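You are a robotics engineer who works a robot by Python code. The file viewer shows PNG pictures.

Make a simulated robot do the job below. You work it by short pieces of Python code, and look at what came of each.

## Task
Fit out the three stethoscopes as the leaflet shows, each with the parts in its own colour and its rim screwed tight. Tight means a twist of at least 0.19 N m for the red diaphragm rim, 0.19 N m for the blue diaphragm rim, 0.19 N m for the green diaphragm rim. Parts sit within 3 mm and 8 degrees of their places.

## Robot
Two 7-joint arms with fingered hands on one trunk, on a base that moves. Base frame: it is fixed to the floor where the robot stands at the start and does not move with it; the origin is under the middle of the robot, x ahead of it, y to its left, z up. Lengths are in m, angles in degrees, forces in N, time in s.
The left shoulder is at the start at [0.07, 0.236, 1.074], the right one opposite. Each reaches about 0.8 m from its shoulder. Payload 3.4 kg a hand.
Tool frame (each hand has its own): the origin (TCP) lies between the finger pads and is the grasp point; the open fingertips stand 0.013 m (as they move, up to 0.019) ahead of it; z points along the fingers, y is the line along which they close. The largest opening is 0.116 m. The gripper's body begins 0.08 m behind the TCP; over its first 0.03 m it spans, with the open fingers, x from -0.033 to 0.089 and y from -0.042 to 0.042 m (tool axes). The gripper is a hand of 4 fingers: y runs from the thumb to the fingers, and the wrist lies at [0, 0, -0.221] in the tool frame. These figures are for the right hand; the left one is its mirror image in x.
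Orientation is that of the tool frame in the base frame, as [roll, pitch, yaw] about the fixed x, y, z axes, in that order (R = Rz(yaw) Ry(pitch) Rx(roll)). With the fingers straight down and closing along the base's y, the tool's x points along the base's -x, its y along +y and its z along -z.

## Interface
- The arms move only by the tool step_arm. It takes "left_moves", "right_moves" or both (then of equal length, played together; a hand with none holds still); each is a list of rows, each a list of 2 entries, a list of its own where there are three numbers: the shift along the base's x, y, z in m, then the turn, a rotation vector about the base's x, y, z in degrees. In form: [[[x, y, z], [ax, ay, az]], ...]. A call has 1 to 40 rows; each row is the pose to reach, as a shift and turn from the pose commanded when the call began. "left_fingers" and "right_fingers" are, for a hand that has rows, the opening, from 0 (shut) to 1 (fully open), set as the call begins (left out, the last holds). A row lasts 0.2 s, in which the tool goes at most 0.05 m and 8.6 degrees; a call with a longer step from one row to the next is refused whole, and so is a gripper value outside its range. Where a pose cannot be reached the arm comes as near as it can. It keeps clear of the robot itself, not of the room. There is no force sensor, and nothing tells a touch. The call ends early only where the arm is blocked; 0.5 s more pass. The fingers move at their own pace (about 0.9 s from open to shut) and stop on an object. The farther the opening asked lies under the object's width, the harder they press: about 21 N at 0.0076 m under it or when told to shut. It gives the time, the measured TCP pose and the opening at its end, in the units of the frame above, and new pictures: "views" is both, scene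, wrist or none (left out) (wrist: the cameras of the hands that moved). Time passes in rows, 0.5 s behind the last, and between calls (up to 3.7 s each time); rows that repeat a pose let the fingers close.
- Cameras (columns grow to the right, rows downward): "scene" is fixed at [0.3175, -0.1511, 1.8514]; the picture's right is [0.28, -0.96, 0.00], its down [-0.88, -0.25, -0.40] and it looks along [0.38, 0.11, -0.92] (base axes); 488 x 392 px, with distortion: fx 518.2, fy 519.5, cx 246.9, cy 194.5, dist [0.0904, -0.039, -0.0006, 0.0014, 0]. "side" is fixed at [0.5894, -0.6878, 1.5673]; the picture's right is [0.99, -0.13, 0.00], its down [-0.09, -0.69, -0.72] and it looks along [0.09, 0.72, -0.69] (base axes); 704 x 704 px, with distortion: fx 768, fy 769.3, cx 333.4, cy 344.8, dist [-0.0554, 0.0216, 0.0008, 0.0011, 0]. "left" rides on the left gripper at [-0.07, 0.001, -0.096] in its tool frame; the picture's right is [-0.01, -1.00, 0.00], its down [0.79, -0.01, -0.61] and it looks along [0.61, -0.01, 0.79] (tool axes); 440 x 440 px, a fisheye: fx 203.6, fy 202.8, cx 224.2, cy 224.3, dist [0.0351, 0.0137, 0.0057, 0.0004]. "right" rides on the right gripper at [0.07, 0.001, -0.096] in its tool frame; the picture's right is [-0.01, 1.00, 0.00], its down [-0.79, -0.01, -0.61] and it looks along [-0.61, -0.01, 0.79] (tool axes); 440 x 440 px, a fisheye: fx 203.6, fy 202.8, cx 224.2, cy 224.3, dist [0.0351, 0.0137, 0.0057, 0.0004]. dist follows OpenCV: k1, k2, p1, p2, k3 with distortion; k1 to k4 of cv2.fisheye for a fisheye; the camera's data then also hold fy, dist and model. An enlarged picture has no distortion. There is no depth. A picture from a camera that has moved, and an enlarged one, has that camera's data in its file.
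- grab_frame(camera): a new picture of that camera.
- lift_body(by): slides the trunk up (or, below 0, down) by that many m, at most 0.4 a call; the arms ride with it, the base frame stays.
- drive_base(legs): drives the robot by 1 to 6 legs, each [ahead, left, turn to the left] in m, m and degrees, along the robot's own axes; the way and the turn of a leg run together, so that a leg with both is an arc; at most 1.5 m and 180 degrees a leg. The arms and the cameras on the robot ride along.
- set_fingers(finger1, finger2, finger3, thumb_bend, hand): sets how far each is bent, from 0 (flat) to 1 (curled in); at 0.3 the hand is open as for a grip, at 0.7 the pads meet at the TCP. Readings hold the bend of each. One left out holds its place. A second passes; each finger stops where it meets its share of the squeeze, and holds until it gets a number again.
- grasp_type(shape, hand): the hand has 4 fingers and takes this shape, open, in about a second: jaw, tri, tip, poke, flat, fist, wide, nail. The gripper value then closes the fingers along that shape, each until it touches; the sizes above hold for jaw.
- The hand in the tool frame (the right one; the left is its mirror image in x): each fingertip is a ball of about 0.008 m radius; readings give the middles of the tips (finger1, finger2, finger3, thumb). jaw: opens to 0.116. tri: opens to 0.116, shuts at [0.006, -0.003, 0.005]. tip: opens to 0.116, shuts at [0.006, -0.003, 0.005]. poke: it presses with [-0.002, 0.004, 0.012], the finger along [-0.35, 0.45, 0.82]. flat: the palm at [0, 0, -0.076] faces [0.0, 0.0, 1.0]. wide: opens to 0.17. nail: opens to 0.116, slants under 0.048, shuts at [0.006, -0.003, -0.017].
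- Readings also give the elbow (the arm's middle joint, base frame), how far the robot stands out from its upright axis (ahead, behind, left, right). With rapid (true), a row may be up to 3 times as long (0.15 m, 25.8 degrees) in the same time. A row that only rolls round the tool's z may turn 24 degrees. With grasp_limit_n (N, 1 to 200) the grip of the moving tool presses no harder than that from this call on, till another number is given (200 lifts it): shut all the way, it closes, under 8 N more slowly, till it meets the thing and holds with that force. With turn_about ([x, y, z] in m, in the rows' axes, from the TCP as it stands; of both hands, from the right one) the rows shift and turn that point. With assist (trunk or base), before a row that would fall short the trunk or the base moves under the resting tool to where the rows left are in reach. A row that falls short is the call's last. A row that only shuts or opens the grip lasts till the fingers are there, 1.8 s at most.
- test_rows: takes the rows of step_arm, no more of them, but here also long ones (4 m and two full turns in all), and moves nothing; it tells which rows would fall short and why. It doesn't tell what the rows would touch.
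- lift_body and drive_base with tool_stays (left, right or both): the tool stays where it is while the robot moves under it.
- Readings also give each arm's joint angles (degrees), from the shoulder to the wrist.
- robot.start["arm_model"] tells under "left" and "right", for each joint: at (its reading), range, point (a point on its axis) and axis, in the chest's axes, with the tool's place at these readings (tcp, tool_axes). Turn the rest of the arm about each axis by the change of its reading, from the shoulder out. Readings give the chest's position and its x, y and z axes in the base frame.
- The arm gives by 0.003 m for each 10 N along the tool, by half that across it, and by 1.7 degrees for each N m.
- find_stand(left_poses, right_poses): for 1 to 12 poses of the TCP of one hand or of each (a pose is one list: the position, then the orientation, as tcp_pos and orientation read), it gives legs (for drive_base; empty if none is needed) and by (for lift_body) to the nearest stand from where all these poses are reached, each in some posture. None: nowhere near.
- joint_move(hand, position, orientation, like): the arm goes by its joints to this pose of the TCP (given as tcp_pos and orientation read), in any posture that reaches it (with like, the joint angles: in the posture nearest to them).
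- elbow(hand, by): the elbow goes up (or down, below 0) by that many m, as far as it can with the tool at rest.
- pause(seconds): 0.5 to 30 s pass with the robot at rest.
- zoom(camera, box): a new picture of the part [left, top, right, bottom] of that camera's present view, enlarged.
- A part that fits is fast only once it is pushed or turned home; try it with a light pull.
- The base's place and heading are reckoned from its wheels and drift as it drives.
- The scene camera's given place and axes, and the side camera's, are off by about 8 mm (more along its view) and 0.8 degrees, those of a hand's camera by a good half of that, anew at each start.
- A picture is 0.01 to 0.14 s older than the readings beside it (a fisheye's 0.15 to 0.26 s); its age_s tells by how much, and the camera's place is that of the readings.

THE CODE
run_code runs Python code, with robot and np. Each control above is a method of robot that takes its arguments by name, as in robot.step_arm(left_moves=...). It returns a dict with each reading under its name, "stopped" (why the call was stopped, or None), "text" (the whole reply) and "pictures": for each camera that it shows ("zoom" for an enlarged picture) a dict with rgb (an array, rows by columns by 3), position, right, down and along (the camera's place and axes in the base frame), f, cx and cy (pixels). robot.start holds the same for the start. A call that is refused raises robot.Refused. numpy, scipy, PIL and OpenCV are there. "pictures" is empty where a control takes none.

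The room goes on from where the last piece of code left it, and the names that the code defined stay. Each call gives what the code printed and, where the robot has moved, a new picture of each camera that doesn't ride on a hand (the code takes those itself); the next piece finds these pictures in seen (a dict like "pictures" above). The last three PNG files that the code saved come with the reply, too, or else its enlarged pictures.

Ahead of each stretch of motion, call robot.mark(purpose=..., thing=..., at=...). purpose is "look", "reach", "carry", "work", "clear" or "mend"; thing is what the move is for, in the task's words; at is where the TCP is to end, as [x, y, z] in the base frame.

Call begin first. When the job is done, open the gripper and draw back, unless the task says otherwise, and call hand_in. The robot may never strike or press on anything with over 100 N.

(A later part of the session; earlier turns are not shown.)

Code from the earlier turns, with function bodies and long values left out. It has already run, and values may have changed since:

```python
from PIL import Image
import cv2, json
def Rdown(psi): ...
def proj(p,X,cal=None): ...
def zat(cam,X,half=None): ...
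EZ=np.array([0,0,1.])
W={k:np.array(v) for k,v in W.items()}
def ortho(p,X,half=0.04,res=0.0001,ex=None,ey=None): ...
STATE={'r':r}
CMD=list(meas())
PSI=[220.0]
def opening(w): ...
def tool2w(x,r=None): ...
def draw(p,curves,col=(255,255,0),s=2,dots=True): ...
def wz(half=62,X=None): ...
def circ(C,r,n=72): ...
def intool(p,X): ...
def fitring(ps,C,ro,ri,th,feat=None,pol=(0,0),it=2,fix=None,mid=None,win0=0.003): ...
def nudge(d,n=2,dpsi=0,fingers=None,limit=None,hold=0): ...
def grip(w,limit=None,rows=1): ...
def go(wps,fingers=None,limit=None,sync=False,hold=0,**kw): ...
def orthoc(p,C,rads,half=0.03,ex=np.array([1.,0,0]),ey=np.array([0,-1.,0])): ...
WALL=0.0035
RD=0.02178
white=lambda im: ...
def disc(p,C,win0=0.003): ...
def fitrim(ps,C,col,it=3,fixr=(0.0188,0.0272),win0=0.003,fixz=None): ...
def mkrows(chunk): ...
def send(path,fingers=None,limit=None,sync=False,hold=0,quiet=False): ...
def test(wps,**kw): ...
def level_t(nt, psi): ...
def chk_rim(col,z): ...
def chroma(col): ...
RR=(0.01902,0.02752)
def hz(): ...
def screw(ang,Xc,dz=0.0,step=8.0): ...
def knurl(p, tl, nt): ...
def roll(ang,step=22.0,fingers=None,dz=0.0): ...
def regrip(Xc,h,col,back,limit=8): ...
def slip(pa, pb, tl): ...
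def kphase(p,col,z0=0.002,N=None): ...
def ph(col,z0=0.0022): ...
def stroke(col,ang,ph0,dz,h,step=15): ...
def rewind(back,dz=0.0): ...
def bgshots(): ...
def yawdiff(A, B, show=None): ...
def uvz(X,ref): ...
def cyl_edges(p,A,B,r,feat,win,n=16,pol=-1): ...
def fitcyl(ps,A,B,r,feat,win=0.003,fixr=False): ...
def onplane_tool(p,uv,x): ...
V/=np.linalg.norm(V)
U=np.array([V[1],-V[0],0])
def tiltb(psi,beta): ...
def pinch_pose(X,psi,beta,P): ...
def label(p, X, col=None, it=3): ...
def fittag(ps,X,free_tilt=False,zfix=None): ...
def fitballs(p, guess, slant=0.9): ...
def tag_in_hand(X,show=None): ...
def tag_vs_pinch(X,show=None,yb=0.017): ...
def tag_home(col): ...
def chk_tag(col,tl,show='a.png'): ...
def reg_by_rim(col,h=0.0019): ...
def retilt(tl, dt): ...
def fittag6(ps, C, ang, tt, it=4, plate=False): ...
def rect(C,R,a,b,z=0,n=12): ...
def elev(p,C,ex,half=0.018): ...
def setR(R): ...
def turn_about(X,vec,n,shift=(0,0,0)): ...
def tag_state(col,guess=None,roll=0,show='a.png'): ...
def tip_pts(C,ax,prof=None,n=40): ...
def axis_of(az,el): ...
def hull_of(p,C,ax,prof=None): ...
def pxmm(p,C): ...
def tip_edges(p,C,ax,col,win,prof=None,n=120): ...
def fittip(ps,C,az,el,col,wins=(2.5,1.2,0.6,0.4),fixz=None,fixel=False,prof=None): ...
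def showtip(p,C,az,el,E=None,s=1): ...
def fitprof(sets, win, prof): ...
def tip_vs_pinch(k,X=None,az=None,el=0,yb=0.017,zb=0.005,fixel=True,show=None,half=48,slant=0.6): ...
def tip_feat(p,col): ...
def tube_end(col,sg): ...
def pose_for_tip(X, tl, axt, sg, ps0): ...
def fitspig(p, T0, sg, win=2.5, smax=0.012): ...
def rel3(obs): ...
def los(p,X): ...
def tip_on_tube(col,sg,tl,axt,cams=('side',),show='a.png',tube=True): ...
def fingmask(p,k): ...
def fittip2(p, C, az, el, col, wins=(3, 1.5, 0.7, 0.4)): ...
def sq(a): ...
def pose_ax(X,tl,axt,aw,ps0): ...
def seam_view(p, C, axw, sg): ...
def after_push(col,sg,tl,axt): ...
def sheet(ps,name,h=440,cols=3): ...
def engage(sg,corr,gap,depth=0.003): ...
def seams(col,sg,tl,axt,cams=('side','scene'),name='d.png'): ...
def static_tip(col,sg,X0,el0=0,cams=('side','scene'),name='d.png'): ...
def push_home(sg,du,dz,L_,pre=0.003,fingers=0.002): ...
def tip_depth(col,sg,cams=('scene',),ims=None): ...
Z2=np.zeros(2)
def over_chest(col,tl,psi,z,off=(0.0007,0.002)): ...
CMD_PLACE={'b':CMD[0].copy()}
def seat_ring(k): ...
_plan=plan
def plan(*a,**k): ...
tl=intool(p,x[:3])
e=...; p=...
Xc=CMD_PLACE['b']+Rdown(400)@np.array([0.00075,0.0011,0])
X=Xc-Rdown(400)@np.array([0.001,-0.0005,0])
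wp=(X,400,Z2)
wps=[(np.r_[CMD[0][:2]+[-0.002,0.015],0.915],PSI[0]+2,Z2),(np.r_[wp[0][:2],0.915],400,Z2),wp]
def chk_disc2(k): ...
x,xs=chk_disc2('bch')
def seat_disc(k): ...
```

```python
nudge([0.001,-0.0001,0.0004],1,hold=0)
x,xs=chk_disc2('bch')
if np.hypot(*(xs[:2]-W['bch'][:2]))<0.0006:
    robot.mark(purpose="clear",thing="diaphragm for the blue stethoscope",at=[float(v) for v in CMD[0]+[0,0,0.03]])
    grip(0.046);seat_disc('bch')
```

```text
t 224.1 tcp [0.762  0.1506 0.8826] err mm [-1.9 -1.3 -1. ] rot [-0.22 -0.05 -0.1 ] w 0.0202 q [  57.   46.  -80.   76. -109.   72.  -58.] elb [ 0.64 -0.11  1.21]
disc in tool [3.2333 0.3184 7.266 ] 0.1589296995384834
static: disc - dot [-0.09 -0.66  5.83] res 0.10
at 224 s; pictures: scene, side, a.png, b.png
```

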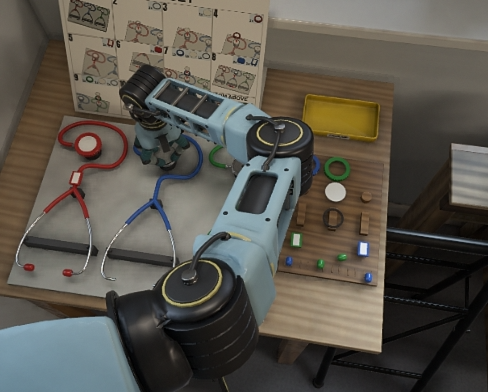

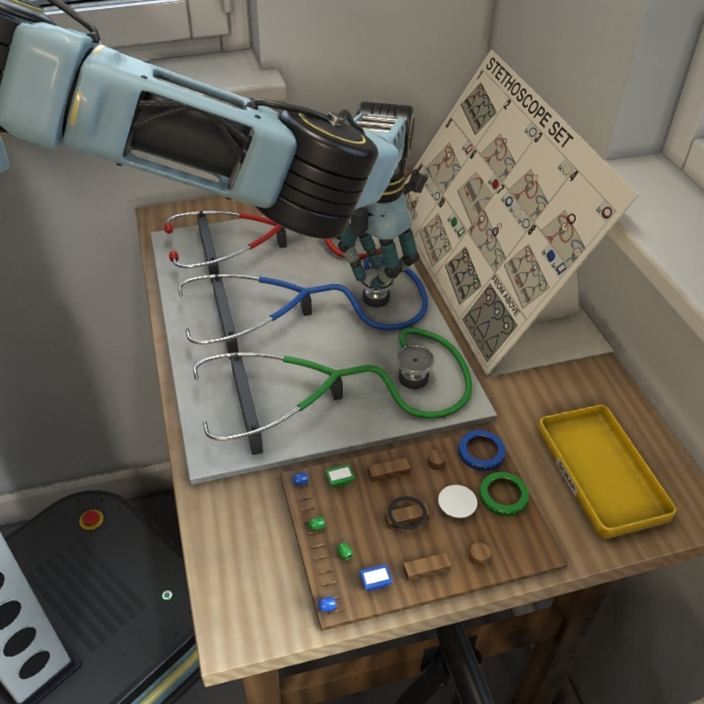

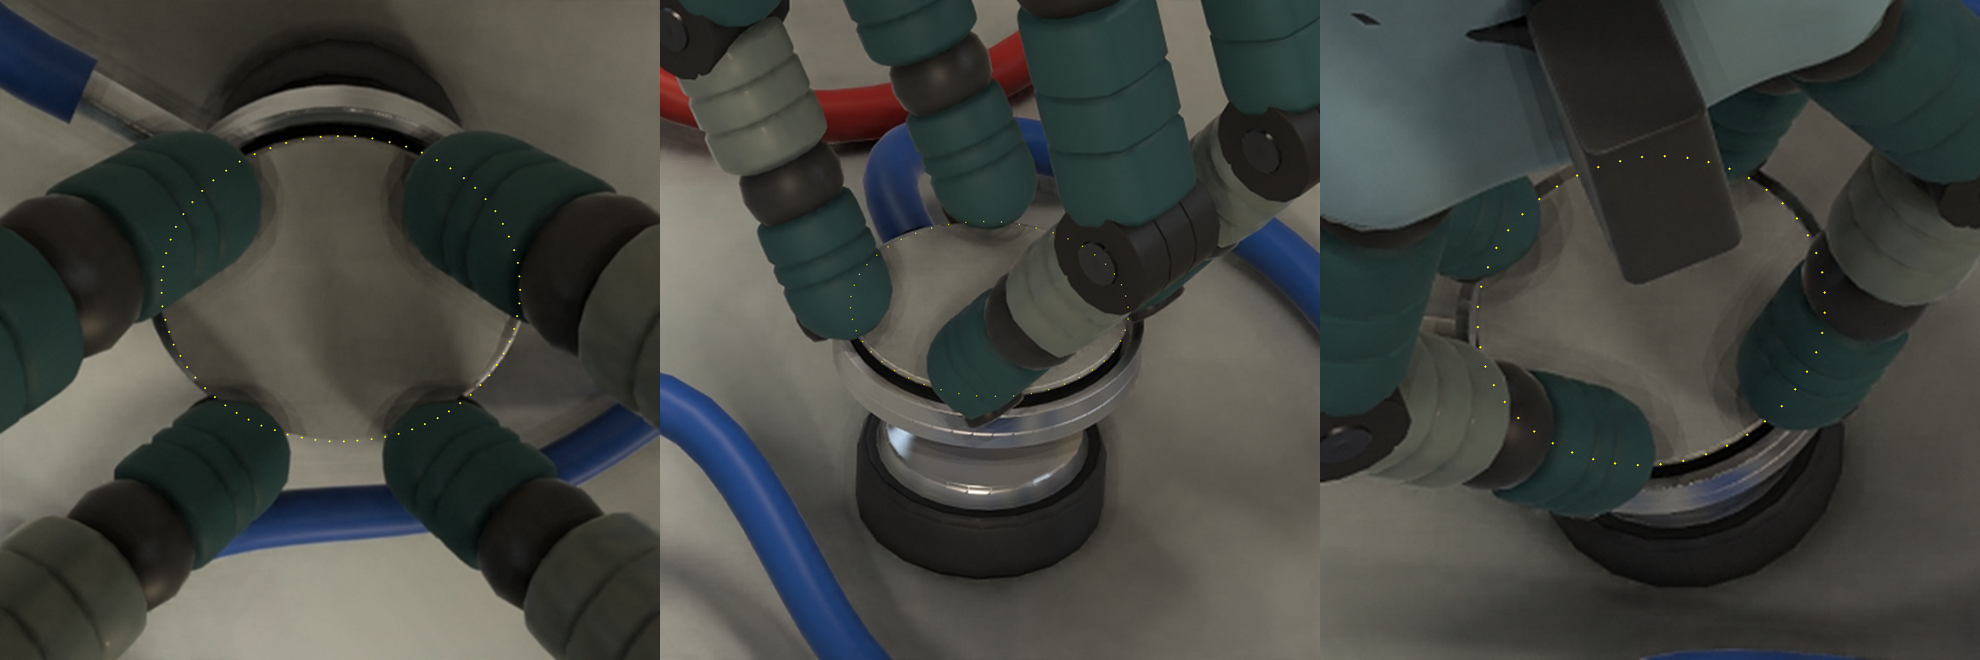

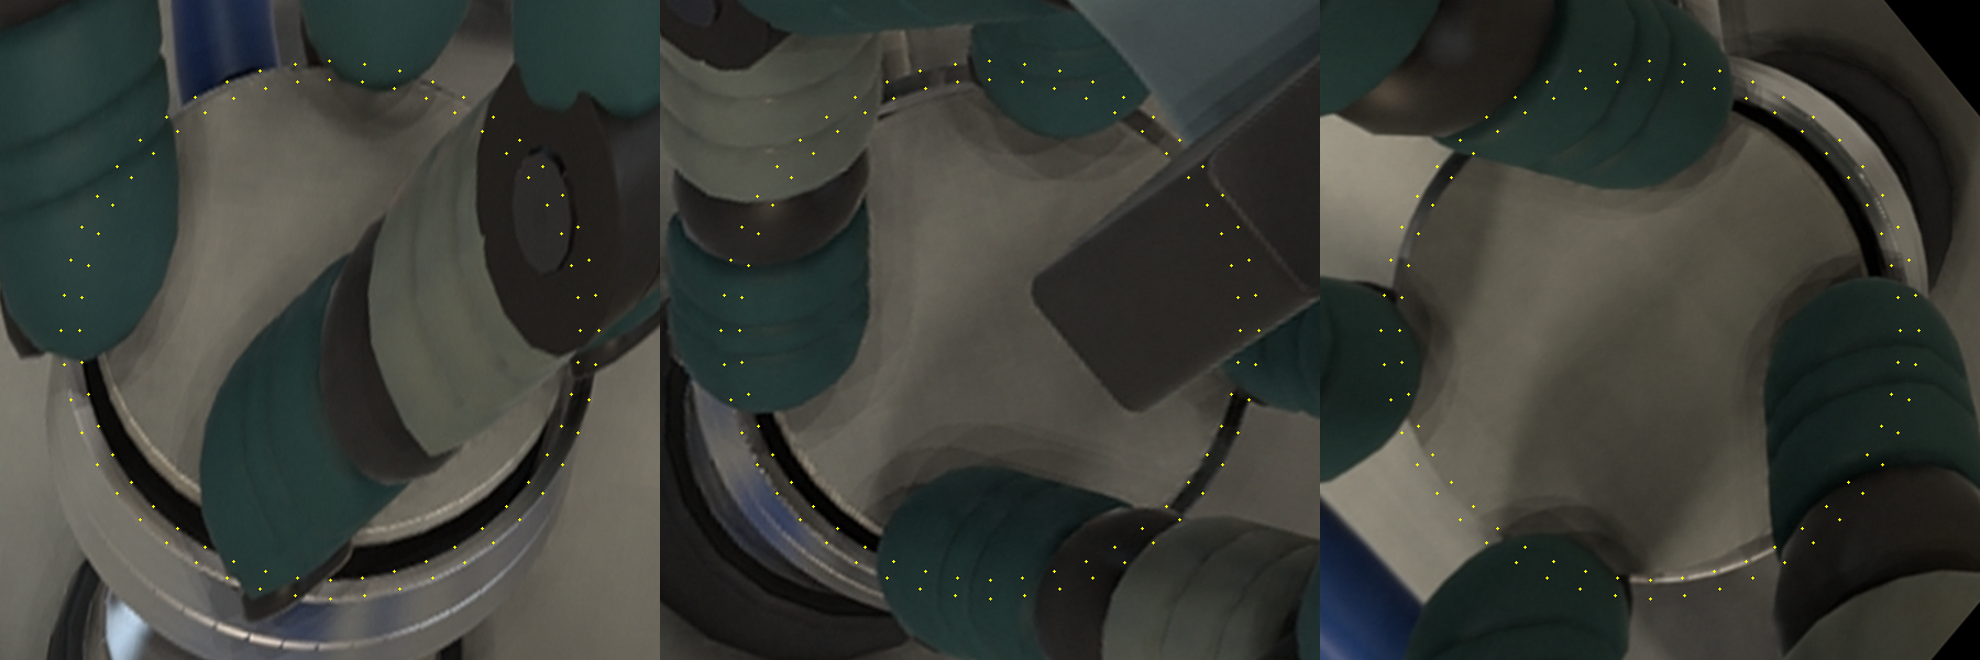

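```python
robot.mark(purpose="clear",thing="diaphragm for the blue stethoscope",at=[float(v) for v in CMD[0]+[0,0,0.03]])
grip(0.046);seat_disc('bch')
```

```text
t 225.0 tcp [0.7621 0.1505 0.8825] err mm [-1.8 -1.4 -1.1] rot [-0.22 -0.05 -0.1 ] w 0.0462 q [  57.   46.  -80.   76. -109.   72.  -58.] elb [ 0.64 -0.11  1.21]
[[ 19.   30.5   4.2]
 [-18.3  31.3   4.1]
 [-18.8 -30.    3.3]
 [ 18.5 -32.8   5.3]] None
static: disc - dot [-0.42 -1.17  5.12] res 0.12
at 225 s; pictures: scene, side, c.png
```

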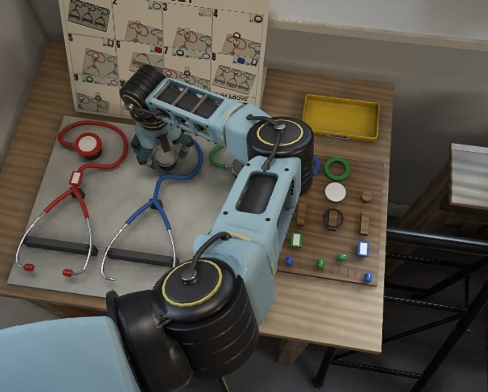

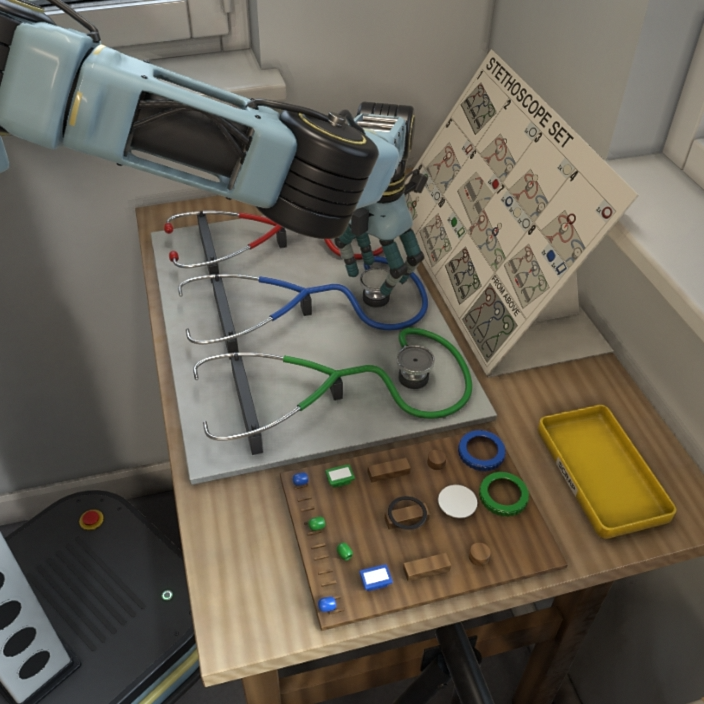

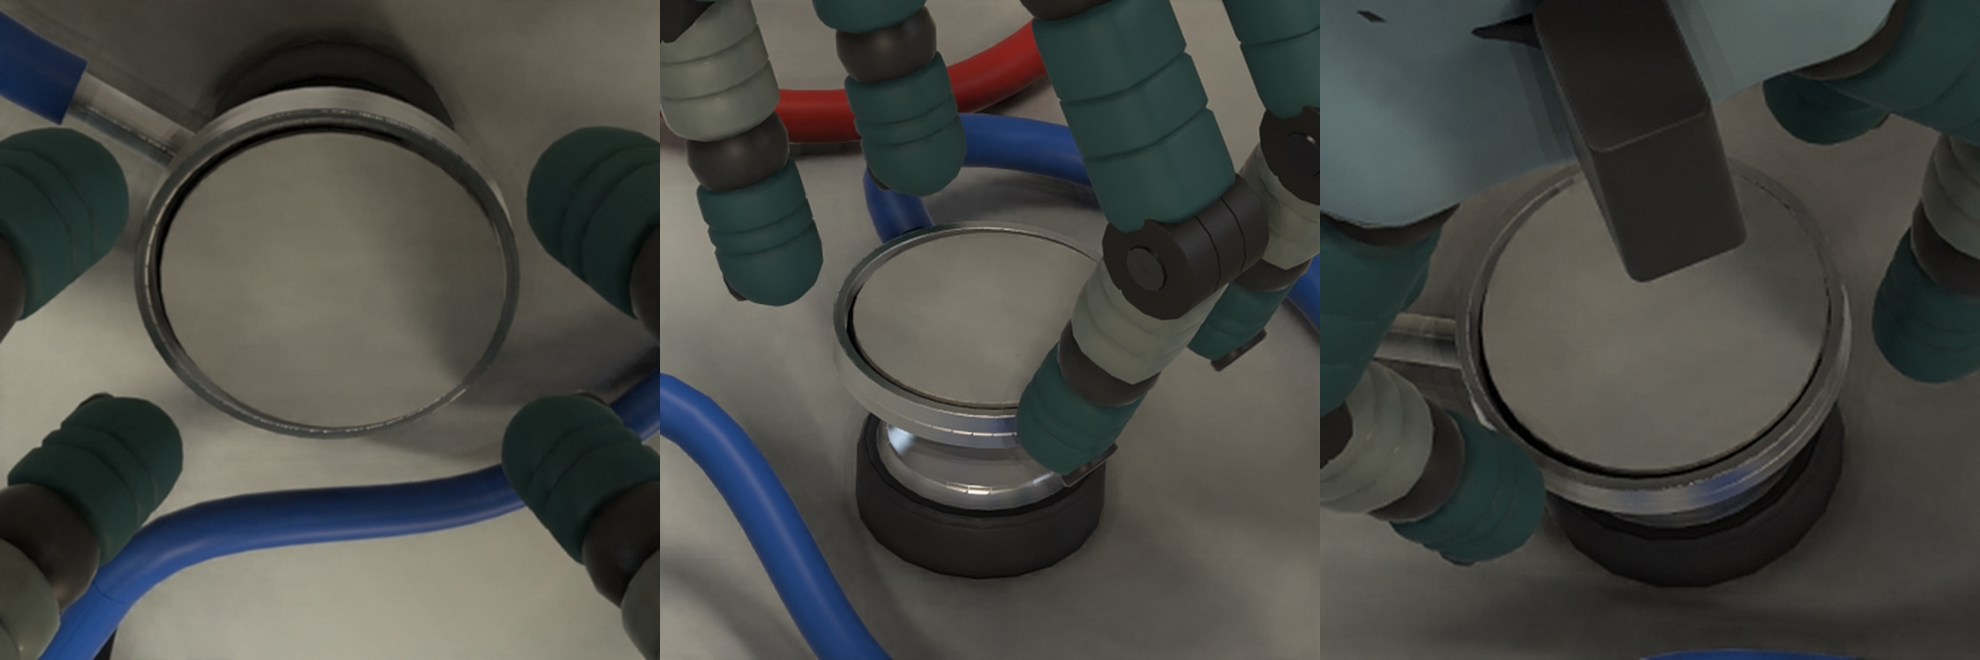

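```python
k='bch';Cw=W[k]+[0,0,WALL]
qs=[zat('side',W[k],24),zat('scene',W[k],17),zat('right',W[k],56)]
sheet([orthoc(q,Cw,(0.02175,0.02275,0.0244),half=0.027) if i<2 else ortho(q,Cw,0.027,0.0001,np.array([1.,0,0]),np.array([0,-1.,0]))[0] for i,q in enumerate(qs)],'a.png',660,3)
sheet([qs[0],zat('right',W[k]+[0.006,-0.021,0.003],25)],'b.png',900,2)
```

```text
at 225 s; pictures: a.png, b.png
```

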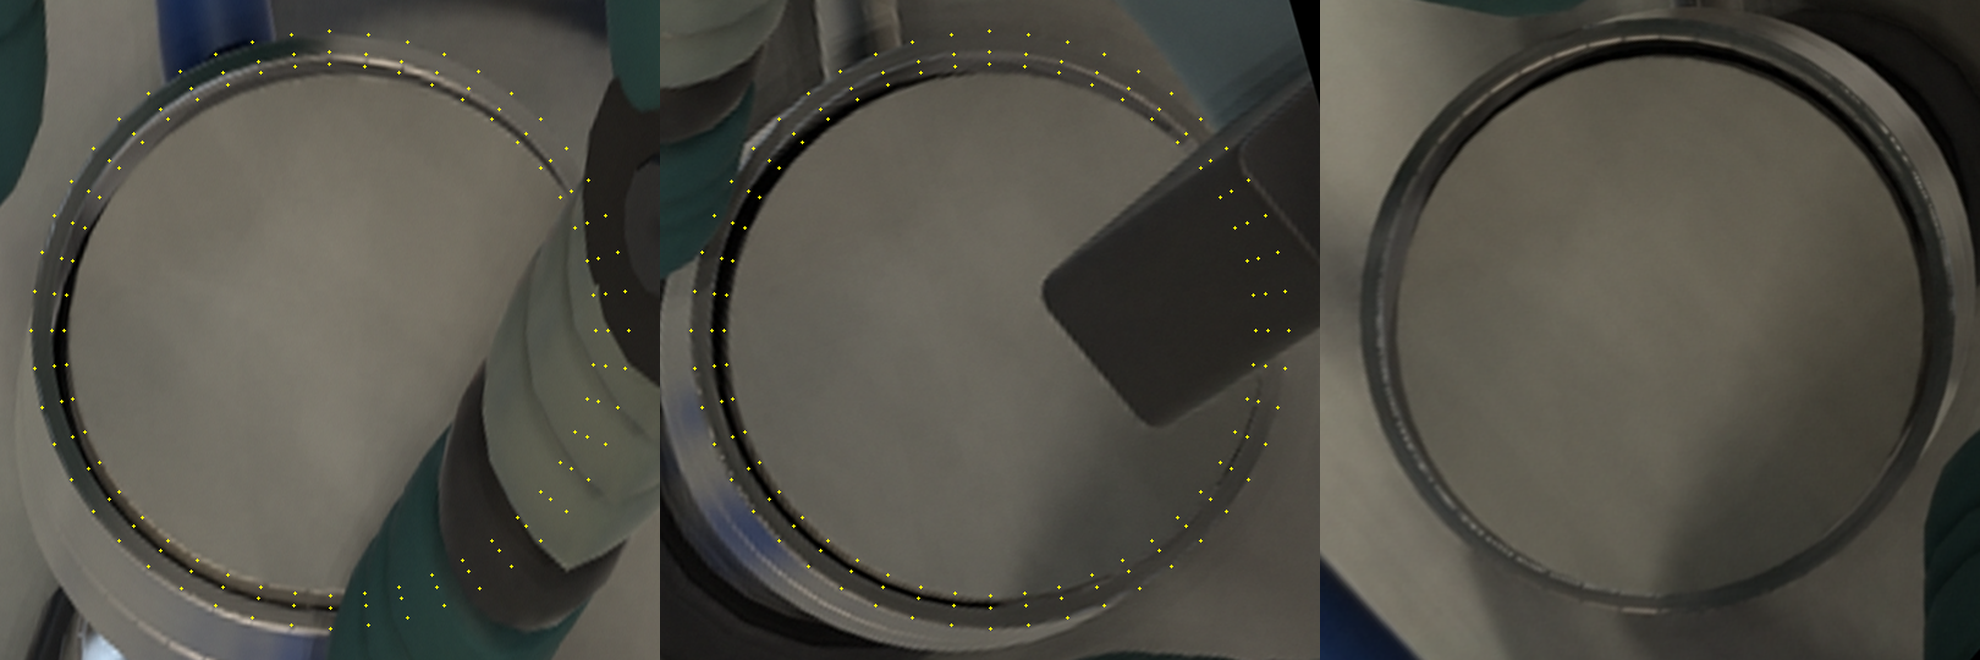

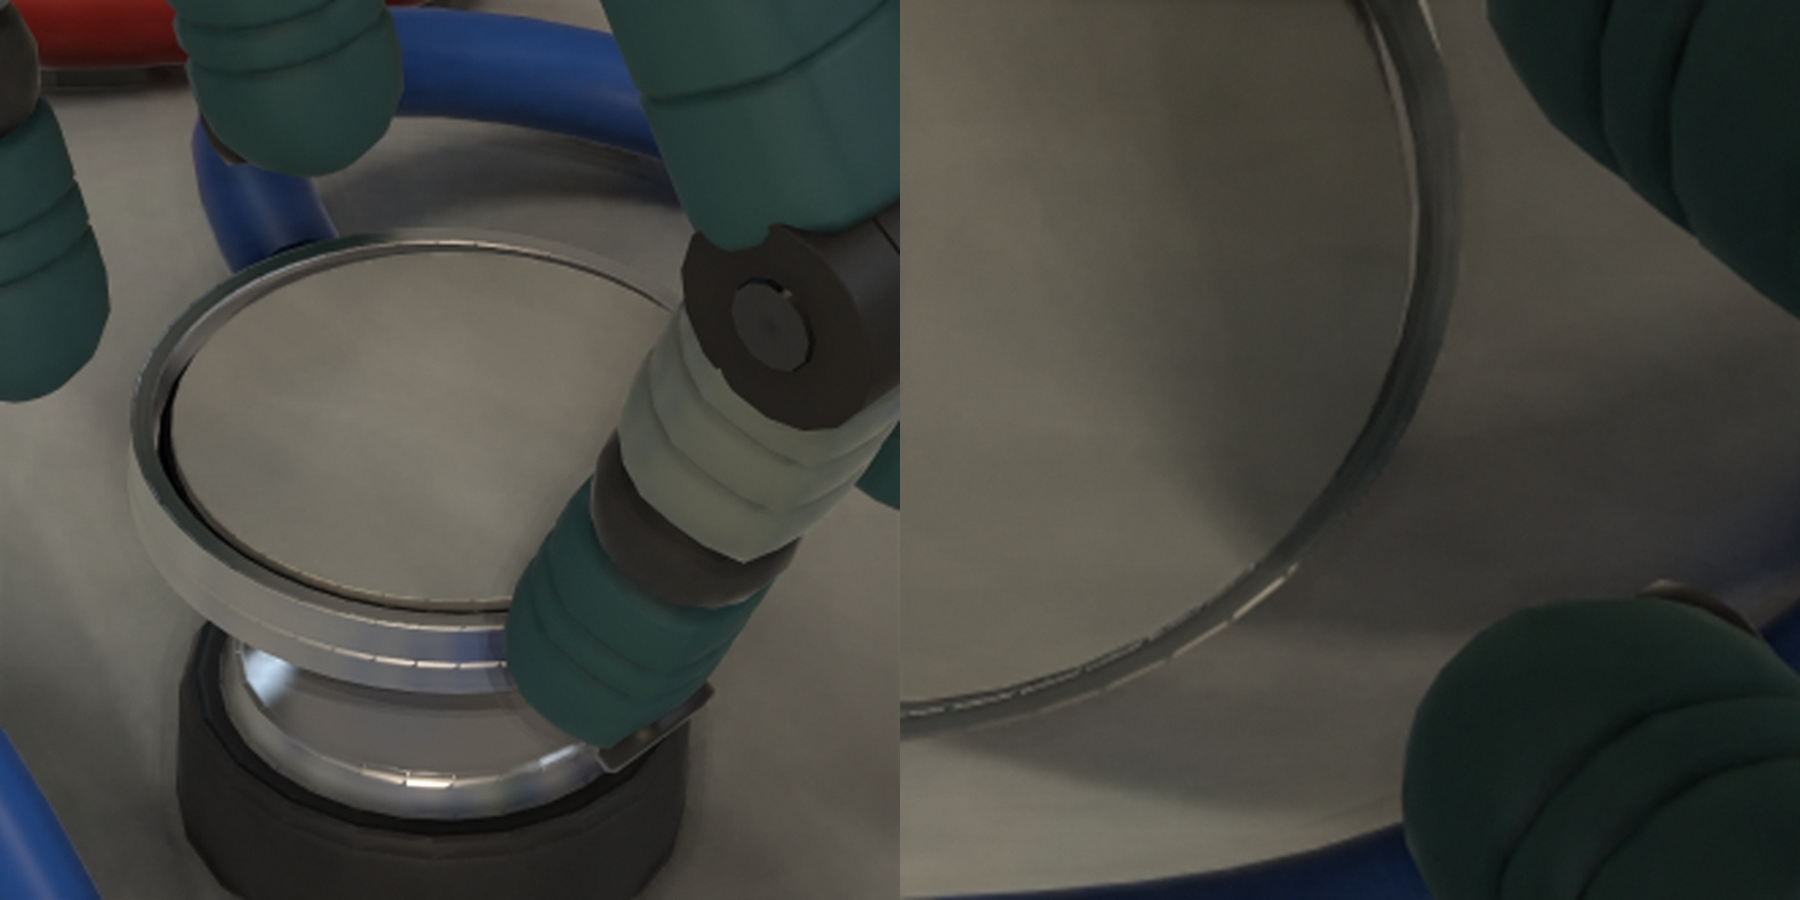

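```python
def polar(q,C,r0=0.019,r1=0.027,n=720):
    th=np.radians(np.arange(n)*360/n);rs=np.arange(r0,r1,0.00004)
    P_=C+rs[:,None,None]*np.c_[np.cos(th),np.sin(th),0*th][None];uv=proj(q,P_.reshape(-1,3)).reshape(len(rs),n,2).astype(np.float32)
    im=cv2.remap(q['rgb'],uv[...,0],uv[...,1],cv2.INTER_CUBIC);im=cv2.resize(np.clip(im.astype(float)*1.6,0,255).astype(np.uint8),None,fx=2.5,fy=1.5,interpolation=cv2.INTER_CUBIC)
    for j in range(9): cv2.line(im,(0,int(j*37.5)),(25,int(j*37.5)),(255,255,0),1);cv2.putText(im,str(19+j),(28,int(j*37.5)+5),0,0.45,(255,255,0))
    for a in range(0,360,45): cv2.putText(im,str(a),(a*5,296),0,0.45,(255,255,0))
    for j in (2.75,5.4):
        for u in range(0,1800,25): im[int(j*37.5),u:u+3]=(255,255,0)
    return im
Ch=Cw+[0.0009,0.0011,0]
Image.fromarray(np.vstack([polar(qs[0],Cw),polar(qs[1],Cw),polar(qs[2],Ch)])).save('a.png')
```

```text
at 225 s; pictures: a.png
```

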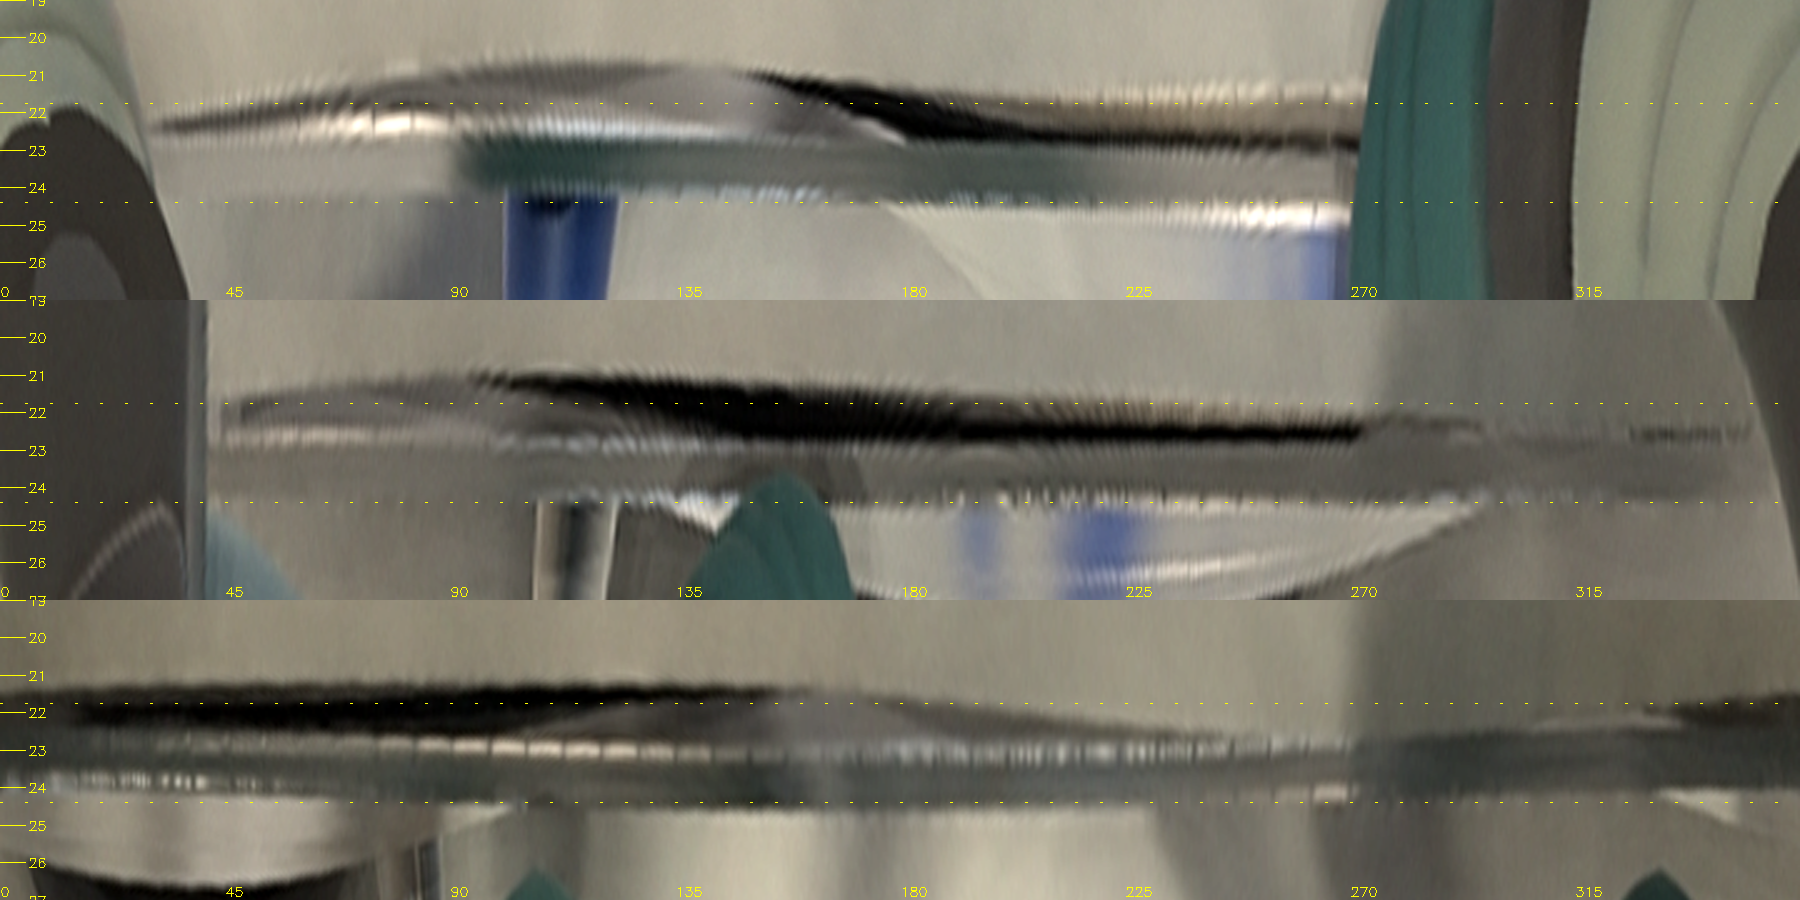

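```python
cand={n:globals()[n] for n in ['S','D','a','b','L','Rr','q','H4','p_','s1'] if isinstance(globals()[n],dict) and 'rgb' in globals()[n]}
print(list(cand));sheet(list(cand.values()),'a.png',400,5)
```

```text
['S', 'D', 'a', 'b', 'L', 'Rr', 'q', 'H4', 'p_', 's1']
at 225 s; pictures: a.png
```

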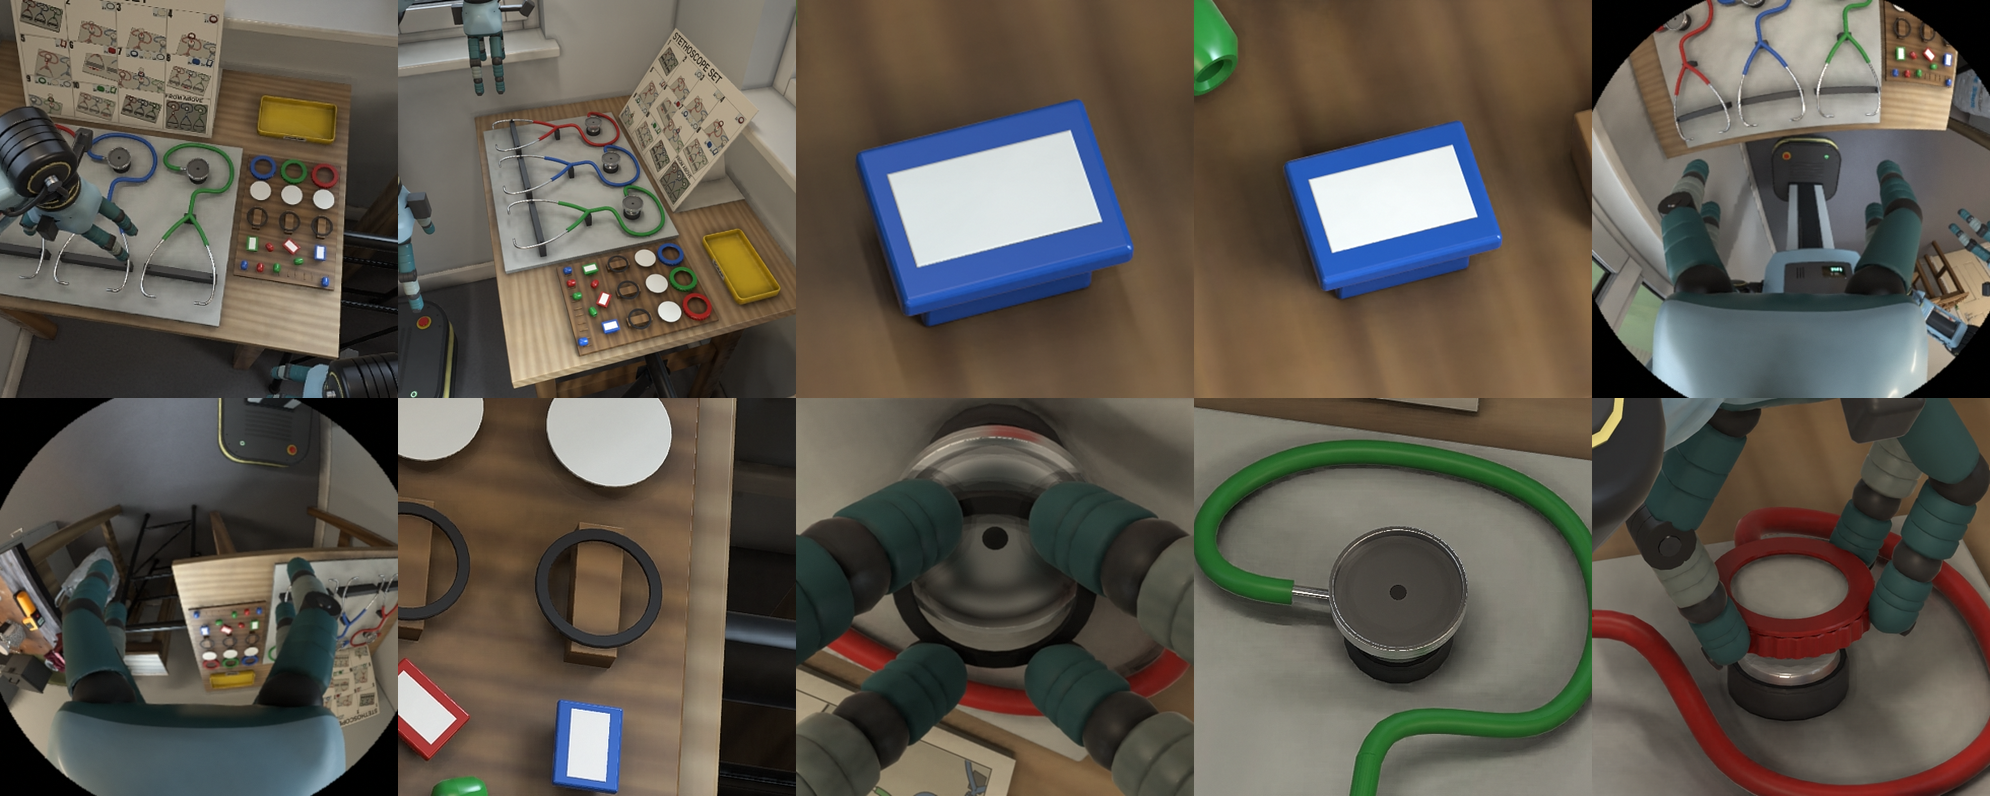

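```python
q1=zat('side',W['disc2'],28);q2=zat('side',W['ring2'],28)
print(los(q1,W['disc2']),los(q2,W['ring2']),los(qs[0],Cw))
Image.fromarray(np.vstack([polar(q1,W['disc2']),polar(q2,W['ring2']),polar(q2,W['ring2'],0.014,0.022)])).save('a.png')
hv=lambda q,X:(lambda d:np.array([d[0],d[1],0])/np.hypot(d[0],d[1]))(los(q,X))
ims=[]
for q,X,r_ in ((q1,W['disc2'],0.02175),(q2,W['ring2'],0.02175),(qs[0],Cw,0.0222)):
    h_=hv(q,X);ims.append(ortho(q,X-h_*r_,0.006,0.00002,np.cross(h_,EZ),-EZ)[0].copy())
    for j in range(-5,6): cv2.line(ims[-1],(280,300+j*50),(300,300+j*50),(255,255,0),1)
sheet(ims,'b.png',660,3)
```

```text
[ 0.2288  0.5352 -0.8131] [ 0.1646  0.5364 -0.8277] [ 0.1576  0.762  -0.6281]
at 225 s; pictures: a.png, b.png
```

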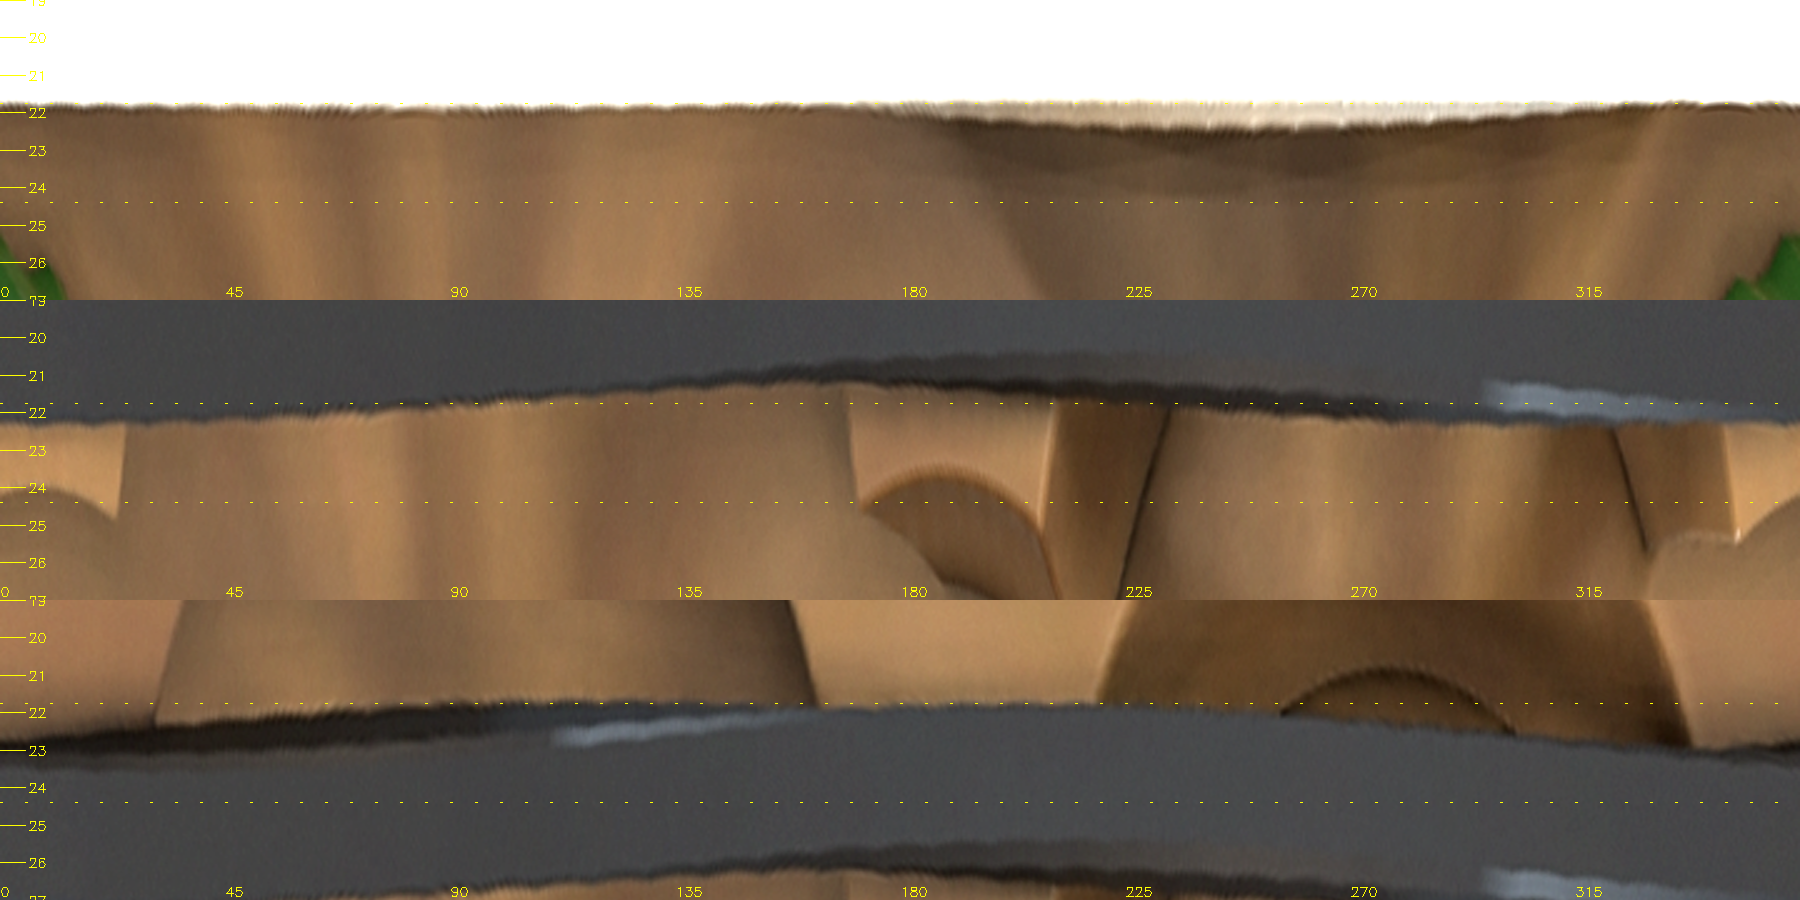

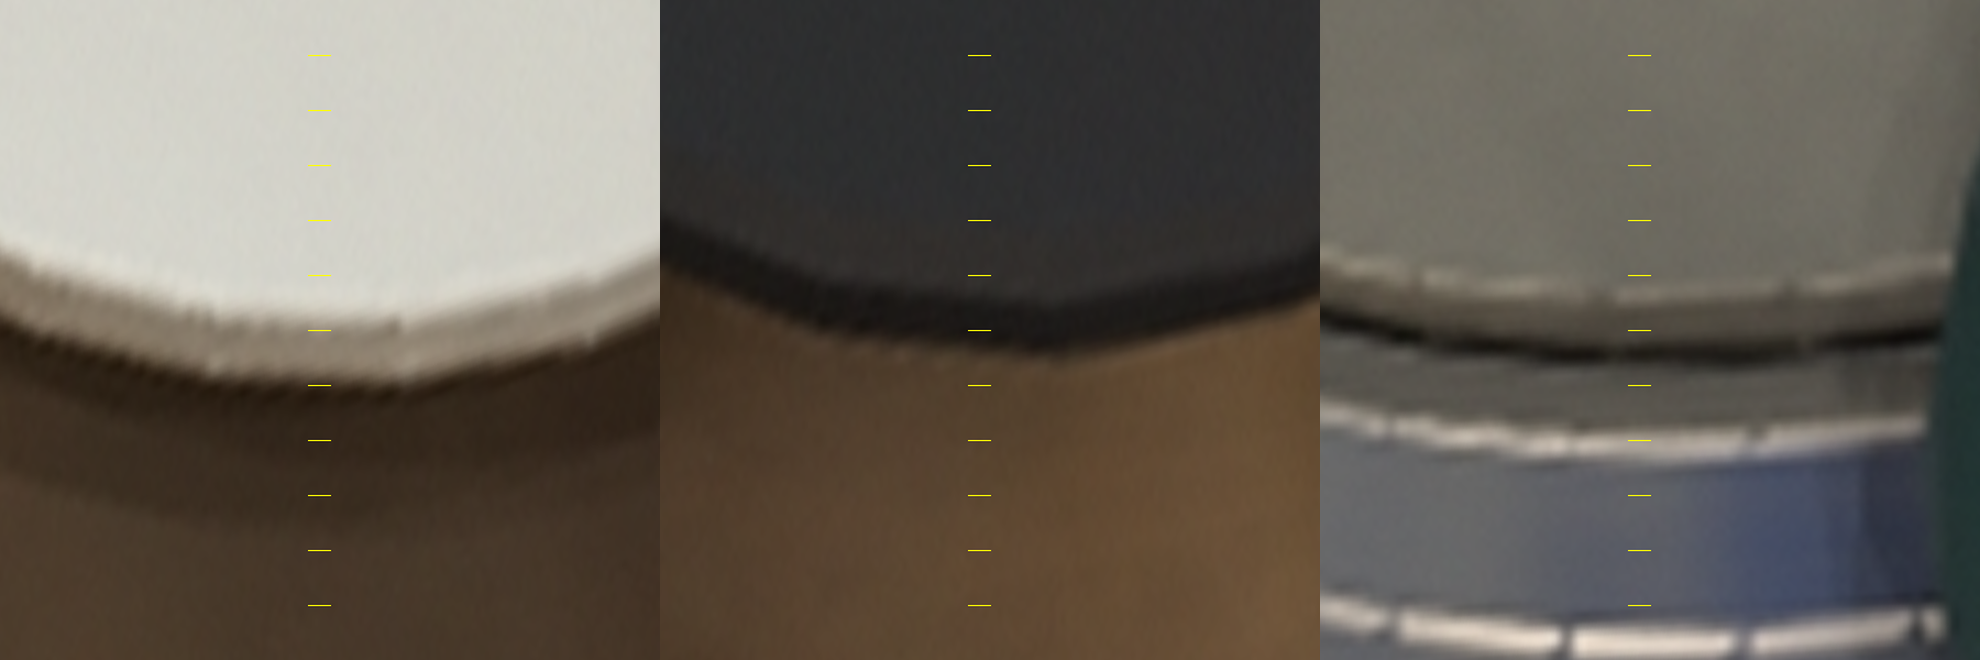

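```python
Xc=CMD_PLACE['b']+Rdown(400)@np.array([0.00075,0.0011,0])
robot.mark(purpose="work",thing="diaphragm for the blue stethoscope",at=[float(Xc[0]),float(Xc[1]),0.8826])
p0=CMD[0].copy();up=np.r_[Xc[:2],0.8905]
send([(up,PSI[0]+4,Z2)],quiet=True)
path=[(up,ps_,Z2) for ps_ in (422,444,464,475)]+[(up-EZ*0.004,476,Z2),(up-EZ*0.0068,476,Z2),(up-EZ*0.008,476,Z2)]
if robot.test_rows(right_moves=mkrows(path))['text'].startswith('every row'):
    send(path,fingers=opening(0.004),limit=2)
    q3=zat('side',W[k],24);p=wz()
    sheet([q3,p],'b.png',900,2)
```

```text
t 227.7 tcp [0.7628 0.1513 0.8821] err mm [-0.6 -1.4 -0.4] rot [ 0.13 -0.05 -0.4 ] w 0.0112 q [  60.   46.  -85.   77. -107.   69. -133.] elb [ 0.65 -0.11  1.22]
at 228 s; pictures: scene, side, b.png
```

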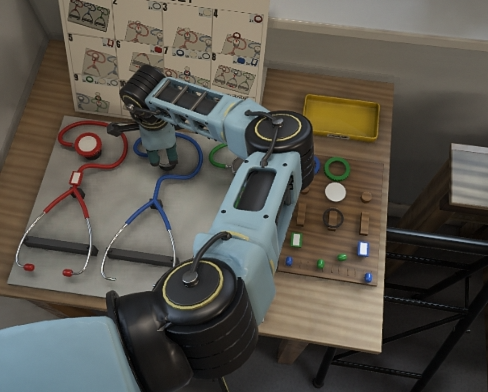

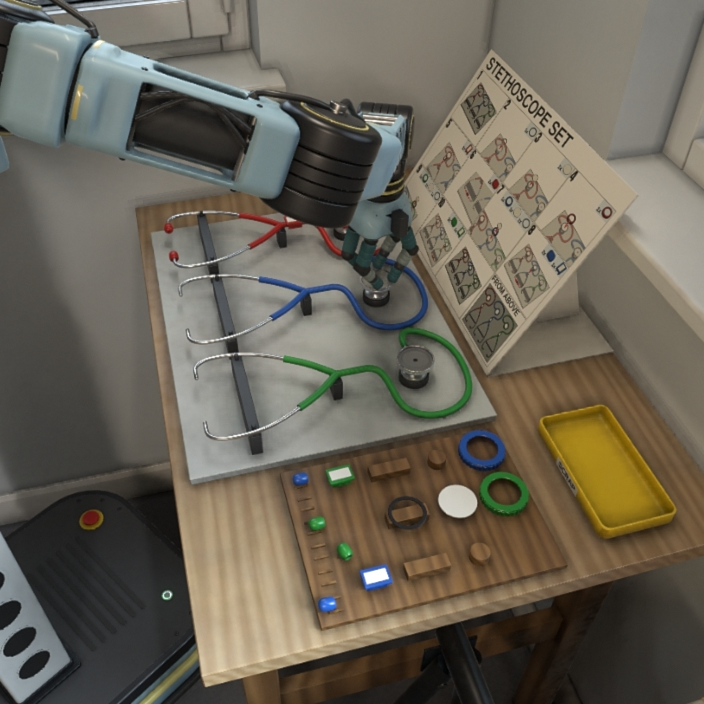

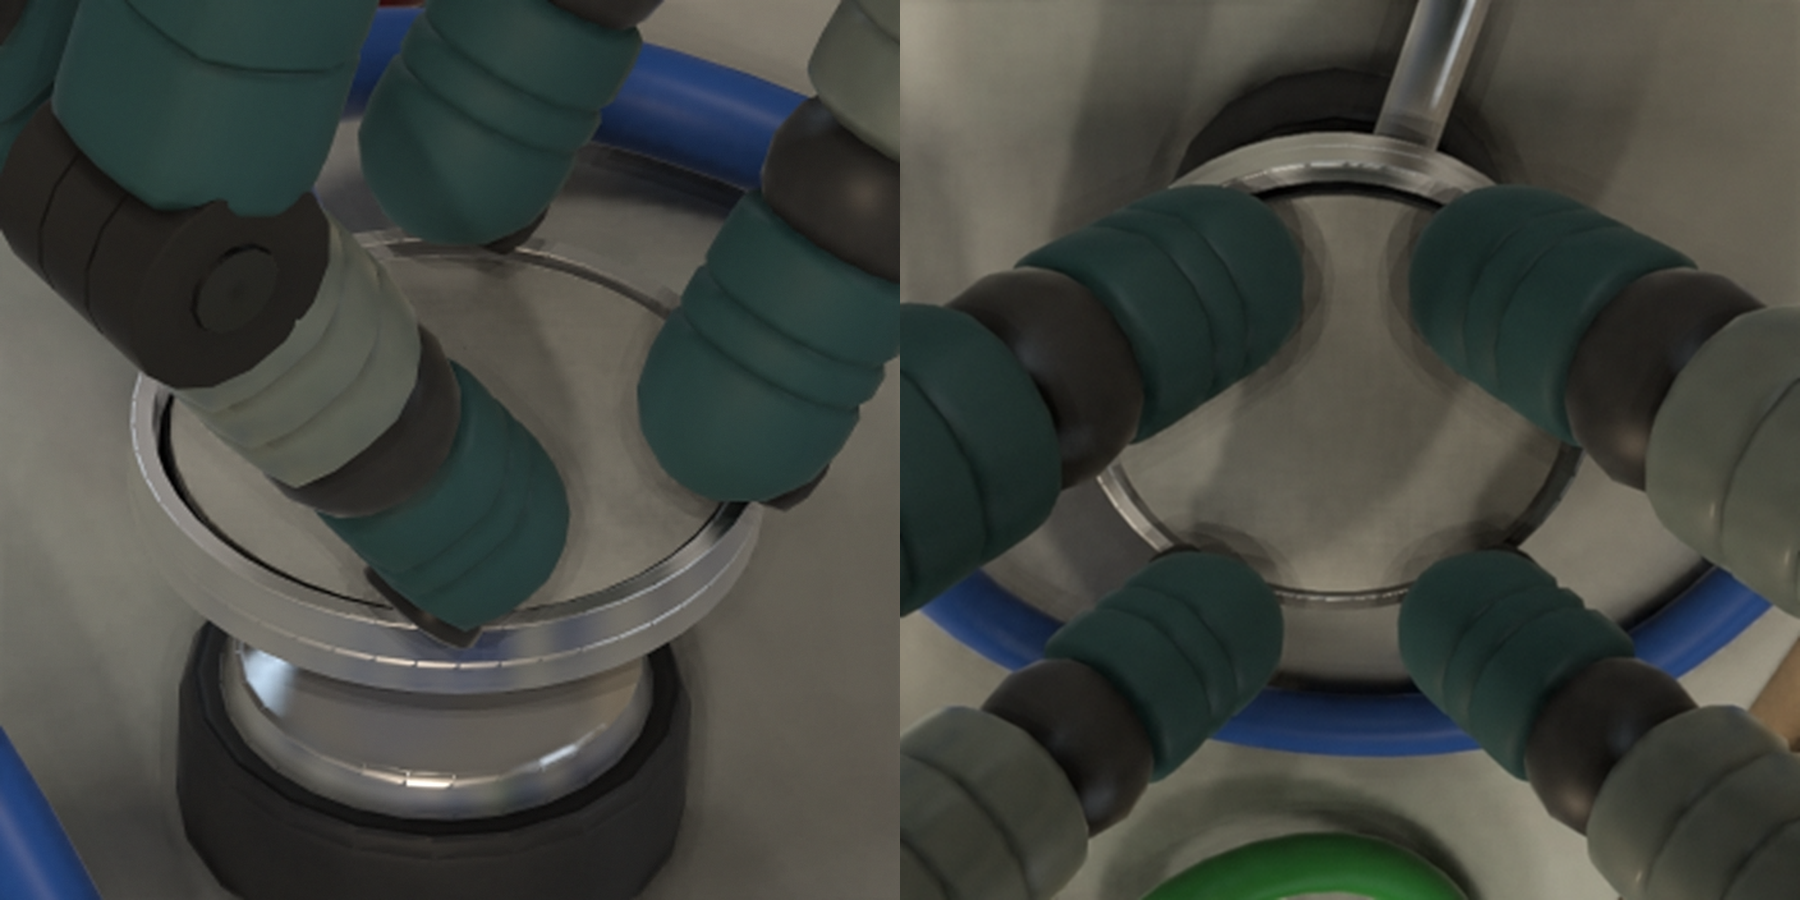

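```python
Image.fromarray(np.vstack([polar(qs[0],Cw),polar(q3,Cw)])).save('a.png')
qr=[zat('side',W['brim'],36),zat('scene',W['brim'],26)]
x,e=fitrim(qr,W['brim'],'b',fixr=RR);print(x,e);W['brim']=x[:3].copy()
qg=[zat('side',W['grim'],36),zat('scene',W['grim'],26)]
x,e=fitrim(qg,W['grim'],'g',fixr=RR);print(x,e);W['grim']=x[:3].copy()
h_=hv(qr[0],W['brim'])
im=ortho(qr[0],W['brim']-h_*0.0277-EZ*0.004,0.012,0.00003,np.cross(h_,EZ),-EZ)[0].copy()
for j in range(-11,12): cv2.line(im,(380,int(400+j*33.3)),(400 if j else 420,int(400+j*33.3)),(255,255,0),1)
sheet([qr[0],im],'b.png',800,2)
```

```text
[ 0.8406 -0.145   0.8373  0.019   0.0275] 0.04947196546028381
[ 0.849  -0.2099  0.8371  0.019   0.0275] 0.0480926946676347
at 228 s; pictures: a.png, b.png
```

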